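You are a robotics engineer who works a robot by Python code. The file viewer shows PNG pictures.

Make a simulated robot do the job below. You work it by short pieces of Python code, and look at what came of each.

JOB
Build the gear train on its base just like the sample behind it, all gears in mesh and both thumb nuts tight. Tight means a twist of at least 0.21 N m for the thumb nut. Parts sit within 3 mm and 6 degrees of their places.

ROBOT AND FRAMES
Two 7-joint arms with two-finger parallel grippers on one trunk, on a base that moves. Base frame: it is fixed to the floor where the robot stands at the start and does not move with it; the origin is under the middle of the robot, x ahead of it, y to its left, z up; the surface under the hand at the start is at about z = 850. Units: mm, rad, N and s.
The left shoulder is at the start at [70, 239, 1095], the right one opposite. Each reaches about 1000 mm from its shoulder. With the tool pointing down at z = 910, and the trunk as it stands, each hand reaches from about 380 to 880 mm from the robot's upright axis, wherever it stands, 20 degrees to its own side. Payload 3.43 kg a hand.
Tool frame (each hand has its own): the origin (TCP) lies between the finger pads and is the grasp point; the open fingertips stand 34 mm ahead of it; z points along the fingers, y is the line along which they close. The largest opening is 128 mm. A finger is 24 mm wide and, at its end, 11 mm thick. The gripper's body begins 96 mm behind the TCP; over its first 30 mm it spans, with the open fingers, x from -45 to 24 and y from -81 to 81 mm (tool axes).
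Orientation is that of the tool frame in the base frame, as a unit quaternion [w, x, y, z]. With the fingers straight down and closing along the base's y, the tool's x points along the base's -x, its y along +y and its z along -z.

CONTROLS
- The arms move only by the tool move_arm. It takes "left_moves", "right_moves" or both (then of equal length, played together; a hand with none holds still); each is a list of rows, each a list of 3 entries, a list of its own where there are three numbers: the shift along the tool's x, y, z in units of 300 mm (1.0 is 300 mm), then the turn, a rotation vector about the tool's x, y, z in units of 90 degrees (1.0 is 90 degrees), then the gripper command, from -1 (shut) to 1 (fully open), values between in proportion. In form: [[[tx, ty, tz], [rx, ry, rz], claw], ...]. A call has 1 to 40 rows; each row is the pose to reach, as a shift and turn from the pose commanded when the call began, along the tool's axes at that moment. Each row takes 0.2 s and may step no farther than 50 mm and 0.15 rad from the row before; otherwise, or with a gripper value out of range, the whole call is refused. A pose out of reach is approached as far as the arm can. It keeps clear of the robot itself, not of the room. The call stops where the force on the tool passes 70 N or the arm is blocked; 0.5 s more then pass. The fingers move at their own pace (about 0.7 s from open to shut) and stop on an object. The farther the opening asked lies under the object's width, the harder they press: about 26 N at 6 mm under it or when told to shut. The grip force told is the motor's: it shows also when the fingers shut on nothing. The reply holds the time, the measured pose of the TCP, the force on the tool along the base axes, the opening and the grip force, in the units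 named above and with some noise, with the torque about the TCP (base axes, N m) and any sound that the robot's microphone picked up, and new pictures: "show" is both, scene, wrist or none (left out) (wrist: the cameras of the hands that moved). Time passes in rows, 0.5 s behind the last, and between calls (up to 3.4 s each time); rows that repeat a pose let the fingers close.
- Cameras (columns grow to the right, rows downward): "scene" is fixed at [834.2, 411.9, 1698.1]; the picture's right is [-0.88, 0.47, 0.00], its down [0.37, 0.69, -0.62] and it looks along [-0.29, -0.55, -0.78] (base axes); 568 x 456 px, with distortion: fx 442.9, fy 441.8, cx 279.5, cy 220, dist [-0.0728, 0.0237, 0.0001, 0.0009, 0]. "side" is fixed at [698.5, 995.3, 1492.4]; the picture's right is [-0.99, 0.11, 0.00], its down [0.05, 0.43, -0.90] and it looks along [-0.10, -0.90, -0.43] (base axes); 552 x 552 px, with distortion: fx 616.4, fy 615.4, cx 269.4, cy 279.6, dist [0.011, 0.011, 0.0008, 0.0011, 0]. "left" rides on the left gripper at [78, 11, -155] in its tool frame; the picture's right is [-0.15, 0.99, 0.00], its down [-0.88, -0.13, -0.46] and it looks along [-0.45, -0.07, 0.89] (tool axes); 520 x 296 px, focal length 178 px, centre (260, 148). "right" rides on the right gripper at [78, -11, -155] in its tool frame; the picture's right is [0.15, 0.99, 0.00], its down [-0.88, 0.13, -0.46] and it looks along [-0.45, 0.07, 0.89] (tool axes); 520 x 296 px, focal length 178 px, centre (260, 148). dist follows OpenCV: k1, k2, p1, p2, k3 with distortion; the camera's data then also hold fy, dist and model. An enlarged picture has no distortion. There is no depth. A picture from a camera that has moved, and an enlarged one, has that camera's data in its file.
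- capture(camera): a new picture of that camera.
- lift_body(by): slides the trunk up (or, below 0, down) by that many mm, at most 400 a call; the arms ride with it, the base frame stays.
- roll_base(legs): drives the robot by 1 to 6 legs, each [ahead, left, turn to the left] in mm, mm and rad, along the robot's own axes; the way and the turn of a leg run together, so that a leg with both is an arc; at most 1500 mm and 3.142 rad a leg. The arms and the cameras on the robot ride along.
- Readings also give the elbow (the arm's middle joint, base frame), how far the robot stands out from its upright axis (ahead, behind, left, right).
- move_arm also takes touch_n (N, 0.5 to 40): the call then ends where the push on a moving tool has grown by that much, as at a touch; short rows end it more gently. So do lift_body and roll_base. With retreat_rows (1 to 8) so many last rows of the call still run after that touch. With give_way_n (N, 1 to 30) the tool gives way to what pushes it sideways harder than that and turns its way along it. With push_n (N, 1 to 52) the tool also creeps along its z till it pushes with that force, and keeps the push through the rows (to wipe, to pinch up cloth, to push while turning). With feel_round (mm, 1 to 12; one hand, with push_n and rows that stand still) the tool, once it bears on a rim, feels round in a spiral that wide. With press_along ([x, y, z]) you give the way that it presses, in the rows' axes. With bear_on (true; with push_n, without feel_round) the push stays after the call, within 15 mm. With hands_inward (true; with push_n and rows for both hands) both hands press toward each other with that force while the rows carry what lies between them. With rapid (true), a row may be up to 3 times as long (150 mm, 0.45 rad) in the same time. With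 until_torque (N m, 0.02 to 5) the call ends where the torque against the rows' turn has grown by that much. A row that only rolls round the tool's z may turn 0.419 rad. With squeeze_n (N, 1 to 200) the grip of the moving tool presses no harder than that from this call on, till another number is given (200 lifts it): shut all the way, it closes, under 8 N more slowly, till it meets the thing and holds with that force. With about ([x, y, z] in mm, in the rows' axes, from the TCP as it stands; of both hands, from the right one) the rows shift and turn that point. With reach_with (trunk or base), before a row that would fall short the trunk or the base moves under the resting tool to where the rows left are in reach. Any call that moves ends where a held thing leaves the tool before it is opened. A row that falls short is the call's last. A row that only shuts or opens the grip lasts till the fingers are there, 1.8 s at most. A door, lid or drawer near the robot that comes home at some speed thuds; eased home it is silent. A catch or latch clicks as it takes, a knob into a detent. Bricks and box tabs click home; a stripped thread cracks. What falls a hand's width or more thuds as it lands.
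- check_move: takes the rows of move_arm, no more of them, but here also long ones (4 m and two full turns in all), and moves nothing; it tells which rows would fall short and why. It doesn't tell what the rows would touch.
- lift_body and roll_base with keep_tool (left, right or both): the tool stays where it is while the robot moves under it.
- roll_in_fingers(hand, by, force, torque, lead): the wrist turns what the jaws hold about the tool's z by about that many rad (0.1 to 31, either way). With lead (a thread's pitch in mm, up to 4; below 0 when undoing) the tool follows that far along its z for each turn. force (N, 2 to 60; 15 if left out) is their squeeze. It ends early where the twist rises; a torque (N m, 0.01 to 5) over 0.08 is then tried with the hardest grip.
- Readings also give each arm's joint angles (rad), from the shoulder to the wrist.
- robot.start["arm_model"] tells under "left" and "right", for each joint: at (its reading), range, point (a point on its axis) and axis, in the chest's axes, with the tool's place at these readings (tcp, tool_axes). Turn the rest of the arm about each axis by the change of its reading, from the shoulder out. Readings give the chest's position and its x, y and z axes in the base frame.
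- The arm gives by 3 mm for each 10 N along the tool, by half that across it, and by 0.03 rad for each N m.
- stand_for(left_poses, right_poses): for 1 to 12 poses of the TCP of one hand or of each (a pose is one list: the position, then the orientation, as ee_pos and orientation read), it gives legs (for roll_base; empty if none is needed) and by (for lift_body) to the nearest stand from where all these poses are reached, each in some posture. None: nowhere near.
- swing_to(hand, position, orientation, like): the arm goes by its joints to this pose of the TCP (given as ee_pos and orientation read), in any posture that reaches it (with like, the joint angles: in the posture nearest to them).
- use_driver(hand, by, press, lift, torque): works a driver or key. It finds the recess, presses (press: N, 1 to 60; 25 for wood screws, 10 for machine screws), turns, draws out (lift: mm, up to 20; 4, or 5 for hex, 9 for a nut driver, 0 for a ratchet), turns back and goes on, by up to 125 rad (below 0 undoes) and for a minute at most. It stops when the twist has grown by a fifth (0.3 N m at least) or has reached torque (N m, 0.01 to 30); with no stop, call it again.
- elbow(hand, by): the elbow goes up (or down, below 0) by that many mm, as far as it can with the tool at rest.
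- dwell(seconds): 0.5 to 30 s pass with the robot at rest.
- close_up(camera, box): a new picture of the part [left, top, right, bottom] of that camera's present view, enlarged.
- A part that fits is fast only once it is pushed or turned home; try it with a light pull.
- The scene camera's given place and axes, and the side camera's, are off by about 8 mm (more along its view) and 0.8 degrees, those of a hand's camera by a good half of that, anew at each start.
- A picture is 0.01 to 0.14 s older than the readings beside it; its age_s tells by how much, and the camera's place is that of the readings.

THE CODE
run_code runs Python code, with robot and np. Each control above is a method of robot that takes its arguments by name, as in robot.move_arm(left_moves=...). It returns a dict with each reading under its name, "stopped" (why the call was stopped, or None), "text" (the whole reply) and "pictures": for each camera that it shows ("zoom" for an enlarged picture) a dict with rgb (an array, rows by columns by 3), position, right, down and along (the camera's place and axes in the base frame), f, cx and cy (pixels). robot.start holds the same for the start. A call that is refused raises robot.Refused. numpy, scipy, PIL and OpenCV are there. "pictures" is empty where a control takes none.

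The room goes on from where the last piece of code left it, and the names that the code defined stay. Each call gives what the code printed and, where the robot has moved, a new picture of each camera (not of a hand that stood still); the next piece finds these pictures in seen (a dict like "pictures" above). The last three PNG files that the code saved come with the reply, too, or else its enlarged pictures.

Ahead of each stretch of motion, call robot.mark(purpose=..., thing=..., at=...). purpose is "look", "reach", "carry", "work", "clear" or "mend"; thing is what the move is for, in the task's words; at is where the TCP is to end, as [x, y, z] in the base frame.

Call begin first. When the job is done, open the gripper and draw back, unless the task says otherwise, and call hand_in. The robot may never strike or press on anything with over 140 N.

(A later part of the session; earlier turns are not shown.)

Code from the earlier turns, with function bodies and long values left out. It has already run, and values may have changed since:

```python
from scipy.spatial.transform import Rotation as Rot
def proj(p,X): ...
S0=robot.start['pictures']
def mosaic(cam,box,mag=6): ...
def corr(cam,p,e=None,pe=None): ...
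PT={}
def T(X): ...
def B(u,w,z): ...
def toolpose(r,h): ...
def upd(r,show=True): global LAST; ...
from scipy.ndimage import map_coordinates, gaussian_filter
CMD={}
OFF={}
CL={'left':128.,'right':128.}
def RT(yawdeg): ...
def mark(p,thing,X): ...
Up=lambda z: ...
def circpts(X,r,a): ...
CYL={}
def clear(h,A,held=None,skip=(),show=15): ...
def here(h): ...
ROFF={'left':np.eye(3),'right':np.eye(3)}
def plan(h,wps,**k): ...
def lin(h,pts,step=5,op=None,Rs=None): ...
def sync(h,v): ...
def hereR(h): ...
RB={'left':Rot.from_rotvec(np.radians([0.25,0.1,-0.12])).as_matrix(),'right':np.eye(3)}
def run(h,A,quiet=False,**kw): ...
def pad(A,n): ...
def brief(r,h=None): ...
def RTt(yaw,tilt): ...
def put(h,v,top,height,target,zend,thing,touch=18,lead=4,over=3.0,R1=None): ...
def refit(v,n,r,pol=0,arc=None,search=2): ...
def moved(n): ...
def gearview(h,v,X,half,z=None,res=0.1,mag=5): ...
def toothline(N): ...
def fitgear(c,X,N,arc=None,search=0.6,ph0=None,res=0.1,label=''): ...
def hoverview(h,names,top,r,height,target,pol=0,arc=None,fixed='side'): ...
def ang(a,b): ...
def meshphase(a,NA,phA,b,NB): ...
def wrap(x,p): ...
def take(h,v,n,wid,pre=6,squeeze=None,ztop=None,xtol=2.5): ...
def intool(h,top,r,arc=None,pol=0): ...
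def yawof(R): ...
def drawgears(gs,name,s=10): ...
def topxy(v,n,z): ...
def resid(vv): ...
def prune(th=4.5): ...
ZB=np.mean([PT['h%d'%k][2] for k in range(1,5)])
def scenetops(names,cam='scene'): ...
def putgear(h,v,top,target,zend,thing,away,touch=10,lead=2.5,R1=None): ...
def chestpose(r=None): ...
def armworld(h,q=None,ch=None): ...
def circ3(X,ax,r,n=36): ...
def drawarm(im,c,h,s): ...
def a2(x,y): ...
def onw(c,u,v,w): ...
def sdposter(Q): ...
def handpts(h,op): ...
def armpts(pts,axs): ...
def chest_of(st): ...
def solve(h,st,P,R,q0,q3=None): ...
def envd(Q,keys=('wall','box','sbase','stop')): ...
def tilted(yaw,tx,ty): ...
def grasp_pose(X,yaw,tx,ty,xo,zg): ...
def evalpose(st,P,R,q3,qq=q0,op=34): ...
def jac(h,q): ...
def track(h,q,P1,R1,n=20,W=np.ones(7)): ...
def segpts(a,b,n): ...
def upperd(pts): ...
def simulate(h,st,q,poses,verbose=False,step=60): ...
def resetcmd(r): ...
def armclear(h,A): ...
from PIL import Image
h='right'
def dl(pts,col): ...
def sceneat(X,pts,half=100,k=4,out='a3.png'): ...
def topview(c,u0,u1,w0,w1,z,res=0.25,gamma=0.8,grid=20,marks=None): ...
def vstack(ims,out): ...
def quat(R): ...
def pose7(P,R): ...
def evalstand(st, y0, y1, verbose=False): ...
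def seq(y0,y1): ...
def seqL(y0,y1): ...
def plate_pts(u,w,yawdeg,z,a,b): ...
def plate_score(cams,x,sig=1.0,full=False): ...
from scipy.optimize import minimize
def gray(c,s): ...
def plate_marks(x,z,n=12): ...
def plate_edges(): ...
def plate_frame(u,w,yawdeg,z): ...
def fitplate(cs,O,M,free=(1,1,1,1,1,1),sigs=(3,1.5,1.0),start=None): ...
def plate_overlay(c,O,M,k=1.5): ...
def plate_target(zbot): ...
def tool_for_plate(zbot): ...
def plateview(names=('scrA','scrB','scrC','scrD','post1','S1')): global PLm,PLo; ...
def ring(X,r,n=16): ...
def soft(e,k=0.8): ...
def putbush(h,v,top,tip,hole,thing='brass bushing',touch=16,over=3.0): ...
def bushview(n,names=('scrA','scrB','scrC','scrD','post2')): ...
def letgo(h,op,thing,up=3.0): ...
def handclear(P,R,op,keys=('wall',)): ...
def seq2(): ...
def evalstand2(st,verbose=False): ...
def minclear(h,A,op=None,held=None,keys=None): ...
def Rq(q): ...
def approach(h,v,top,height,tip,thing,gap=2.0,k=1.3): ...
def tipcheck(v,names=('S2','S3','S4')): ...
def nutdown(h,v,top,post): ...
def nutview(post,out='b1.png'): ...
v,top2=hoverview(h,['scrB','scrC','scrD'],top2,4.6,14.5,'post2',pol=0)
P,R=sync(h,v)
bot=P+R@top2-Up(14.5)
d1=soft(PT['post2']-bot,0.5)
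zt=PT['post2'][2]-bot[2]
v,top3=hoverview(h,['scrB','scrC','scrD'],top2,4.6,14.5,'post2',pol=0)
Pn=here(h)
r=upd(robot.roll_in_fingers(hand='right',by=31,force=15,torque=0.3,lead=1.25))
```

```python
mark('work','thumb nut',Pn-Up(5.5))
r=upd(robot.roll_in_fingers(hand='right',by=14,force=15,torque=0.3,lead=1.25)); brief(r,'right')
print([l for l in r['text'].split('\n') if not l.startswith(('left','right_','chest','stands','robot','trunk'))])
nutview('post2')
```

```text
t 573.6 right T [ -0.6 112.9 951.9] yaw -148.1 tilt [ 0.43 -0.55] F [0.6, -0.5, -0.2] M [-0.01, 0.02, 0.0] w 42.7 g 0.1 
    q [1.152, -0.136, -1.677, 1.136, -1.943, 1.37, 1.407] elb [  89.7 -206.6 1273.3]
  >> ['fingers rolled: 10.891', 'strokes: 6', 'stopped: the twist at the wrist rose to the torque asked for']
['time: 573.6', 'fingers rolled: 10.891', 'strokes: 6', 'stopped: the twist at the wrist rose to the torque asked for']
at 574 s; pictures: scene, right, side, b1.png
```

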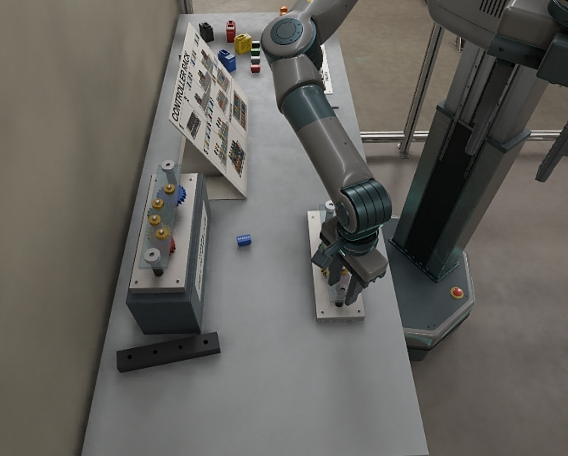

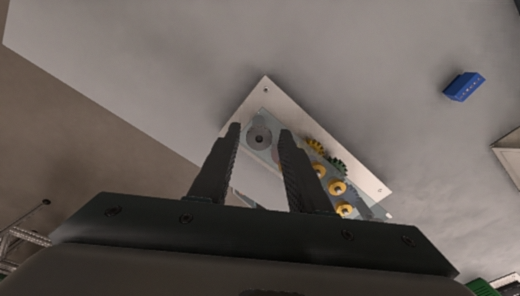

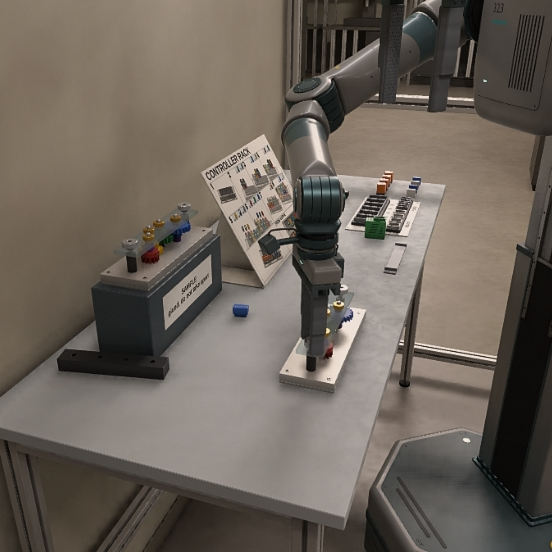

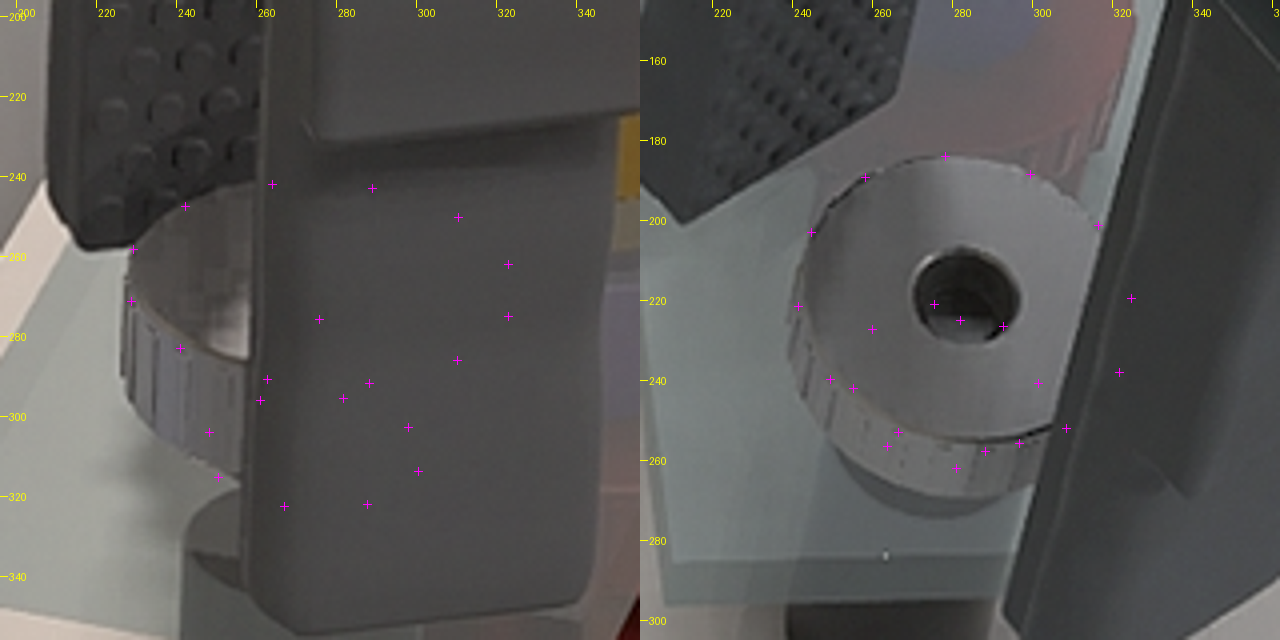

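```python
PT['N2']=PT['post2'].copy(); PT['N2'][2]=929.5; CYL['N2']=14.5; CYL.pop('post2',None)
P0,R0=toolpose(r,h); CMD[h]=(P0,Rot.from_matrix([R0,RT(yawof(R0))]).mean().as_matrix()); OFF[h]=np.zeros(3); ROFF[h]=RB[h]=np.eye(3); CL[h]=42.7
Pe=B(-80,-20,1100)
A=plan(h,[(P0+Up(45),RT(-148),48,20),(Pe,RT(-148),90,0)],vmax=44,acc=14)
clear(h,A,show=25); armclear(h,A)
mark('clear','gear train',Pe)
r=run(h,A)
cs_=corr('side',S0['side']); cc_=corr('scene',S0['scene'])
def region(cam,c,pts,m=6):
    q=proj(c,np.array(pts)); lo=q.min(0)-m; hi=q.max(0)+m; return corr(cam,mosaic(cam,[lo[0],lo[1],hi[0],hi[1]],mag=6))
cor=lambda u0,z0:[B(u0+a,b,z0+c_) for a in(-52,52) for b in(-146,146) for c_ in(-20,62)]
F1=region('side',cs_,cor(0,ZB)); F2=region('side',cs_,cor(350,1010)); F3=region('scene',cc_,cor(0,ZB)); F4=region('scene',cc_,cor(350,1010))
def side_by(ims,out,k=1.3):
    ims=[Image.fromarray((255*(i['rgb']/255.)**0.8).astype(np.uint8)) for i in ims]; ims=[i.resize((int(i.size[0]*k),int(i.size[1]*k)),Image.LANCZOS) for i in ims]
    S=Image.new('RGB',(sum(i.size[0] for i in ims),max(i.size[1] for i in ims))); x=0
    for i in ims: S.paste(i,(x,0)); x+=i.size[0]
    S.save(out)
side_by([F2,F1],'c1.png'); side_by([F4,F3],'c2.png')
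```

```text
clear 10 {'plate': (3.8, 0.0), 'N2': (5.6, 0.0), 'B4': (13.0, 0.7), 'SL2': (16.4, 0.0), 'P4': (19.8, 0.0)} | every row is in reach
arm: forearm 230@0 upper 198@8 joint margin 0.27@0 [ 1.29  0.07 -1.59  1.93 -1.85  1.63  1.92] [ 166. -252. 1324.]
t 576.2 right T [ -80.9  -21.6 1100.9] yaw -148.1 tilt [ 0.57 -0.08] F [0.8, 0.0, -0.5] M [-0.03, -0.03, 0.0] w 89.2 g 0.0 
    q [1.286, 0.054, -1.592, 1.93, -1.859, 1.644, 1.941] elb [ 161.4 -254.7 1329.4]
   rows 10 meas-expected [-1.4 -1.   0.9] rot [-0.32 -0.48 -0.11]
at 576 s; pictures: scene, right, side, c1.png, c2.png
```

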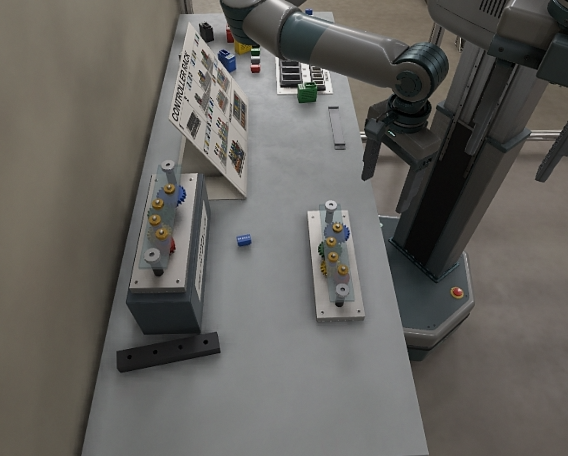

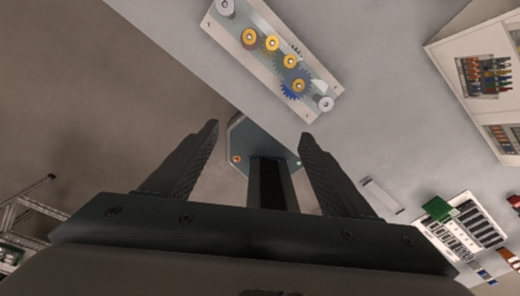

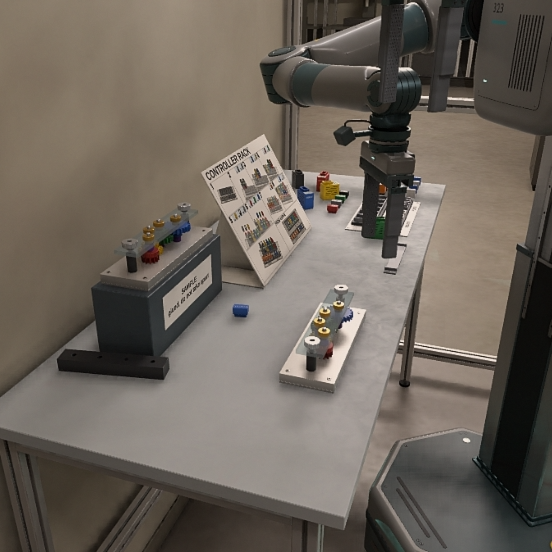

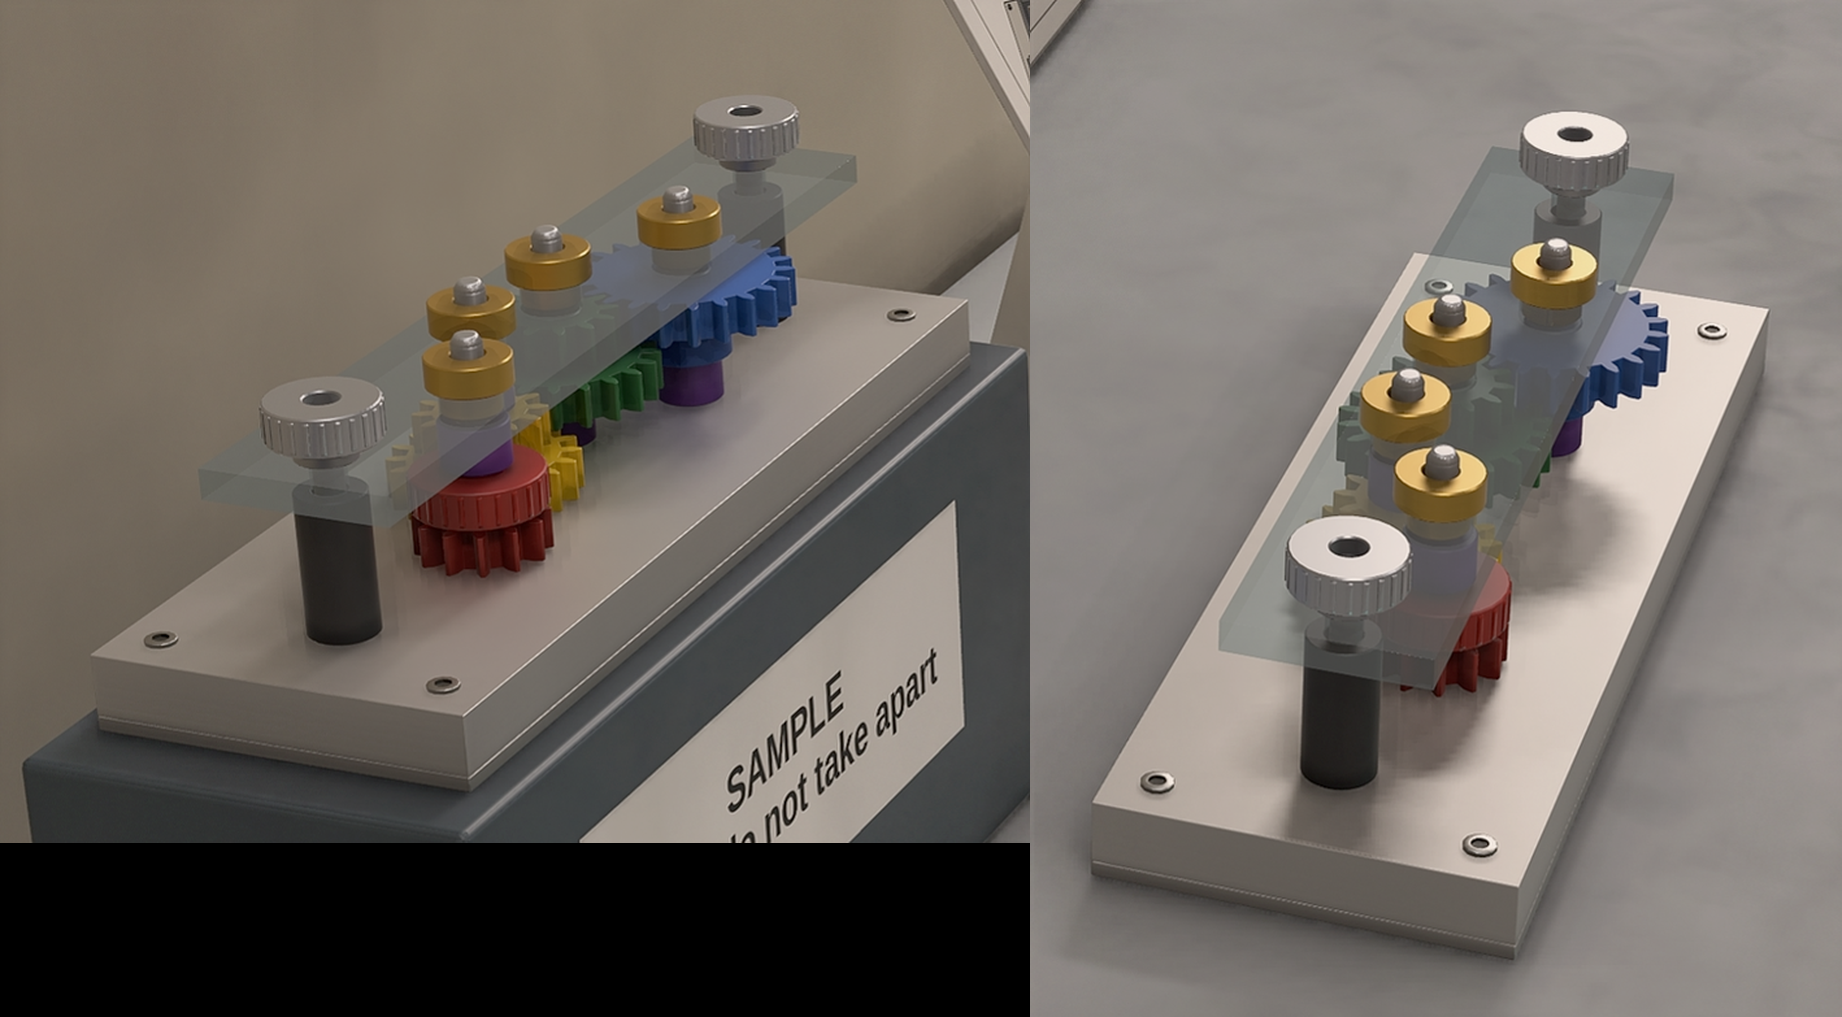

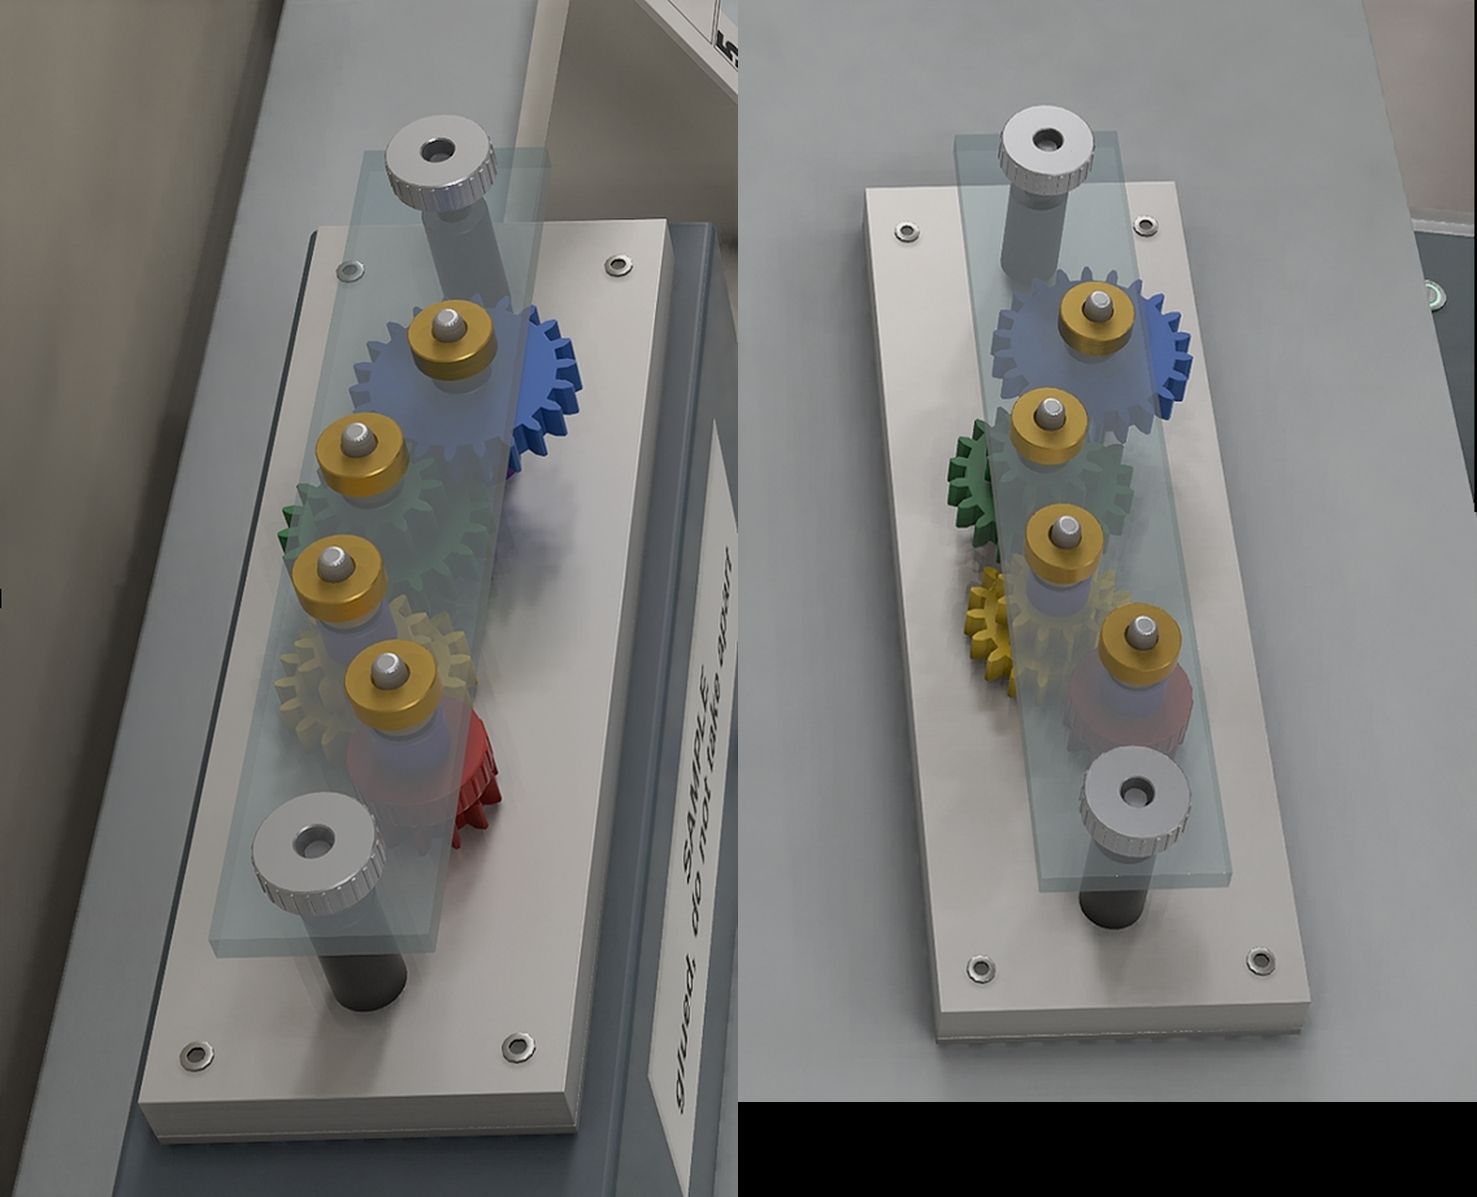

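```python
def fit3(cams,X,r,arc_side=None):
    a=np.linspace(0,2*np.pi,72,endpoint=False); Gs=[gaussian_filter(c['rgb'].astype(np.float32),(0.8,0.8,0)) for c in cams]
    def f(d):
        tot=0
        for c,G in zip(cams,Gs):
            o=[]
            for s in(-.35,.35):
                q=proj(c,circpts(X+d[:3],r+s,a))-0.5; o.append(np.stack([map_coordinates(G[...,k],[q[:,1],q[:,0]],order=1,mode='nearest') for k in range(3)],-1))
            tot+=np.sqrt(np.linalg.norm(o[1]-o[0],axis=1)+1).mean()
        return -tot
    best=min((minimize(f,np.array([0,0,z0]),method='Powell',options=dict(xtol=1e-2)) for z0 in(-1.,0.,1.)),key=lambda o:o.fun); return X+best.x
off=np.mean([PT['SB']-PT['scrB'],PT['SC']-PT['scrC'],PT['SD']-PT['scrD']],0); print('sample offset',T(off)-T(off*0))
for n,X,r_ in [('nut1',np.r_[PT['post1'][:2],929.4],13.6),('nut2',np.r_[PT['post2'][:2],929.4],13.6)]+[('bush%d'%k,np.r_[PT['h%d'%k][:2],922.4],10.6) for k in(1,2,3,4)]:
    a_=fit3([F1,F3],X,r_); b_=fit3([F2,F4],X+off,r_)-off
    print(n,'build',T(a_),'sample',T(b_),'diff',(T(a_)-T(b_)).round(1))
mh=mosaic('right',[225,15,335,120],mag=6); Image.fromarray((255*(mh['rgb']/255.)**0.9).astype(np.uint8)).resize((int(mh['rgb'].shape[1]*1.7),int(mh['rgb'].shape[0]*1.7)),Image.LANCZOS).save('d1.png')
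now={c:robot.capture(camera=c)['pictures'][c] for c in('scene','side')}
S=Image.new('RGB',(1136,1008))
for i,src in enumerate((robot.start['pictures'],now)):
    S.paste(Image.fromarray(src['scene']['rgb']),(568*i,0)); S.paste(Image.fromarray(src['side']['rgb']),(568*i,456))
S.resize((1590,1411),Image.LANCZOS).save('d2.png')
```

```text
sample offset [350.4   0.6 139.7]
nut1 build [   0.2 -112.   929.4] sample [   0.3 -111.1  930.3] diff [-0.1 -0.9 -0.9]
nut2 build [ -0.3 111.3 929.4] sample [ -0.4 112.  930.3] diff [ 0.1 -0.7 -0.9]
bush1 build [ -8.9 -51.8 922.7] sample [ -8.9 -52.5 922.4] diff [0.  0.7 0.3]
bush2 build [  9.1 -13.8 922.5] sample [  9.2 -14.5 922.2] diff [-0.1  0.7  0.3]
bush3 build [  9.1  26.2 922.5] sample [  8.9  26.4 923.1] diff [ 0.2 -0.2 -0.6]
bush4 build [ -8.5  60.4 923. ] sample [ -8.7  59.3 923.1] diff [ 0.2  1.1 -0.1]
at 576 s; pictures: d1.png, d2.png
```

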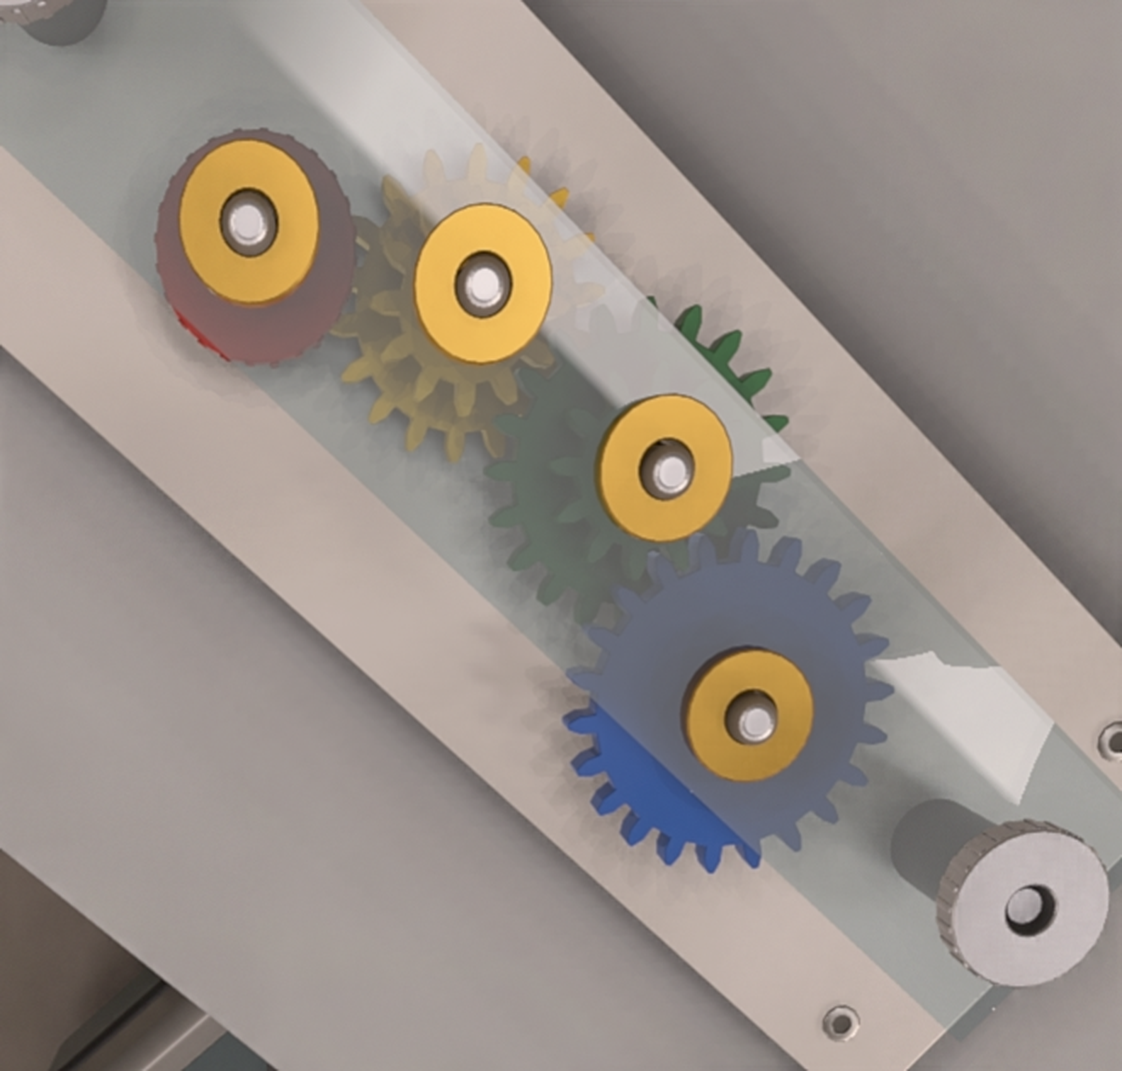

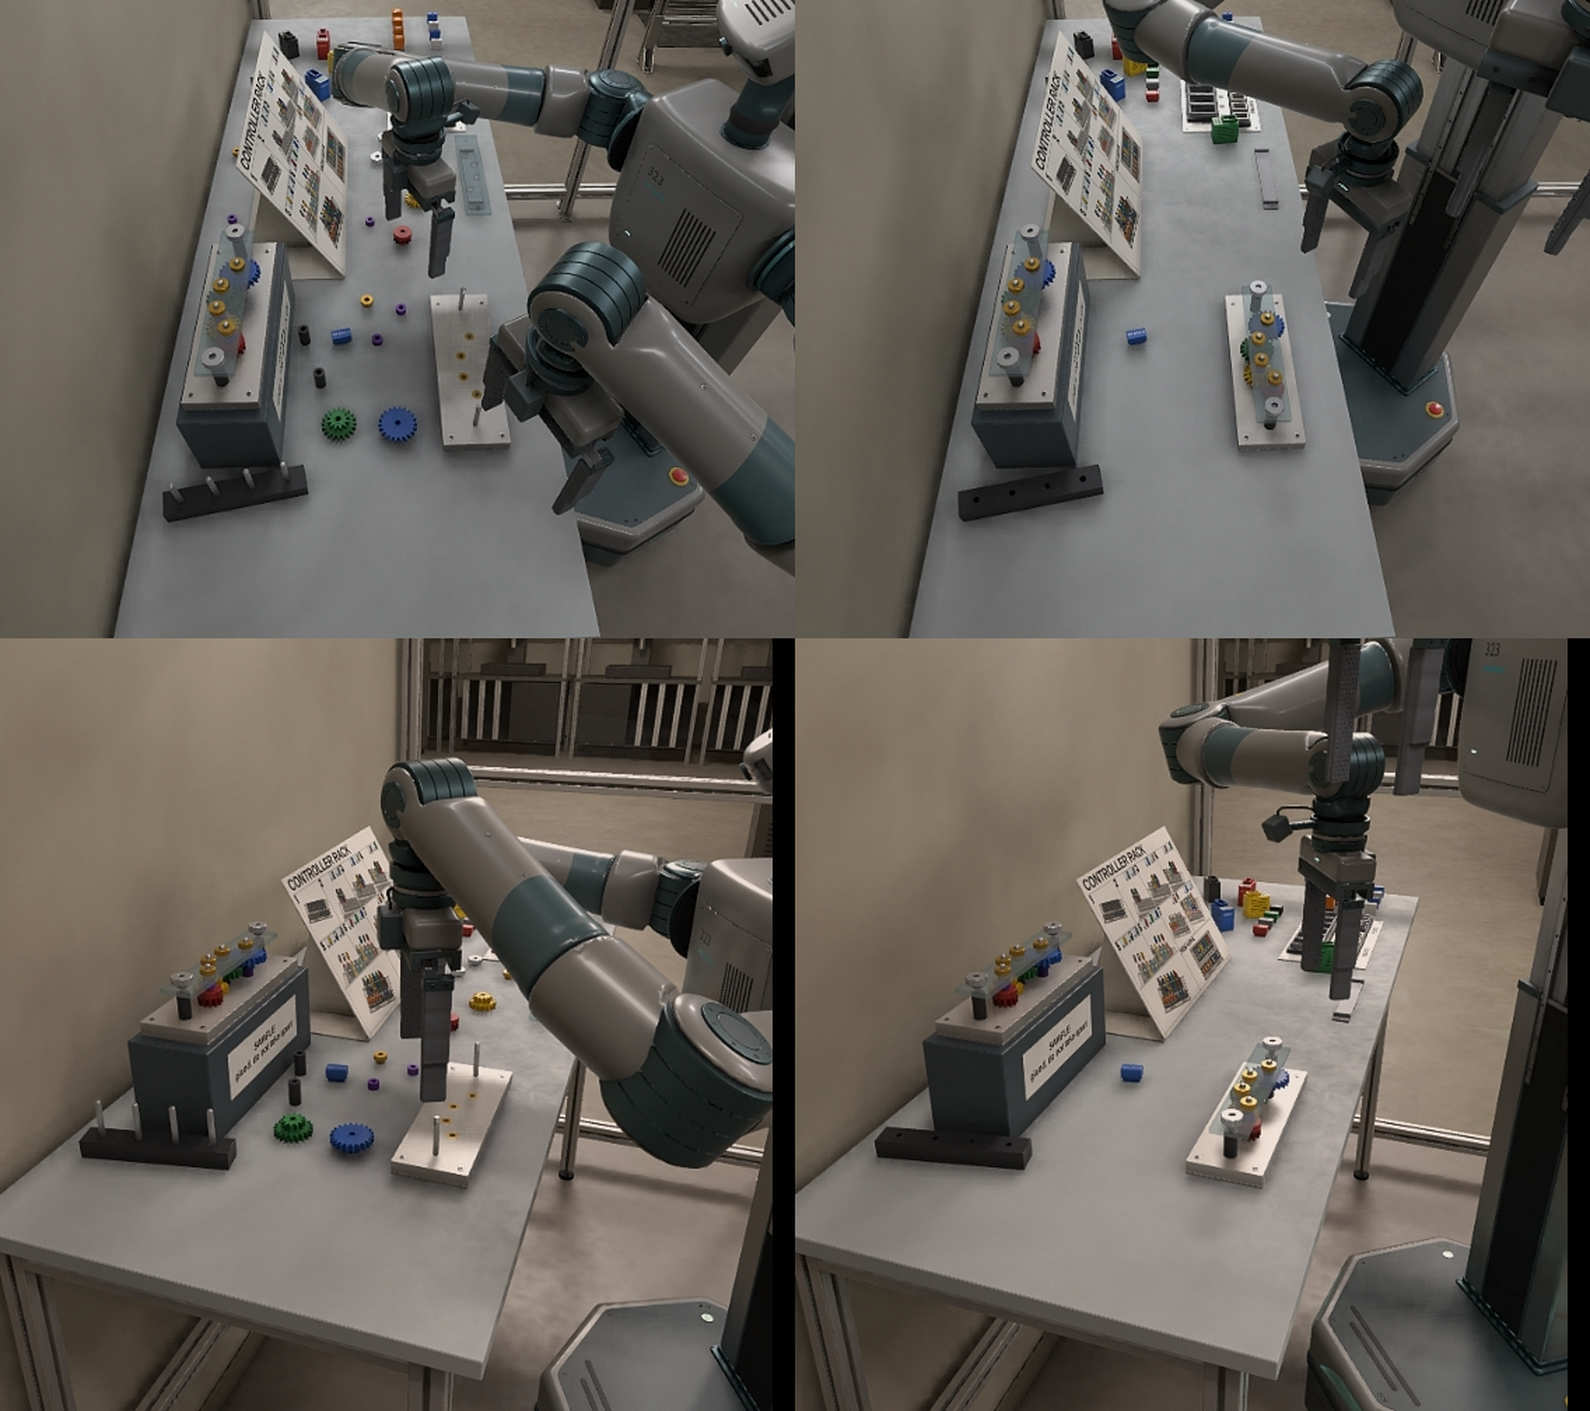

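Request:
hand_in()

```text
Handed in.
```

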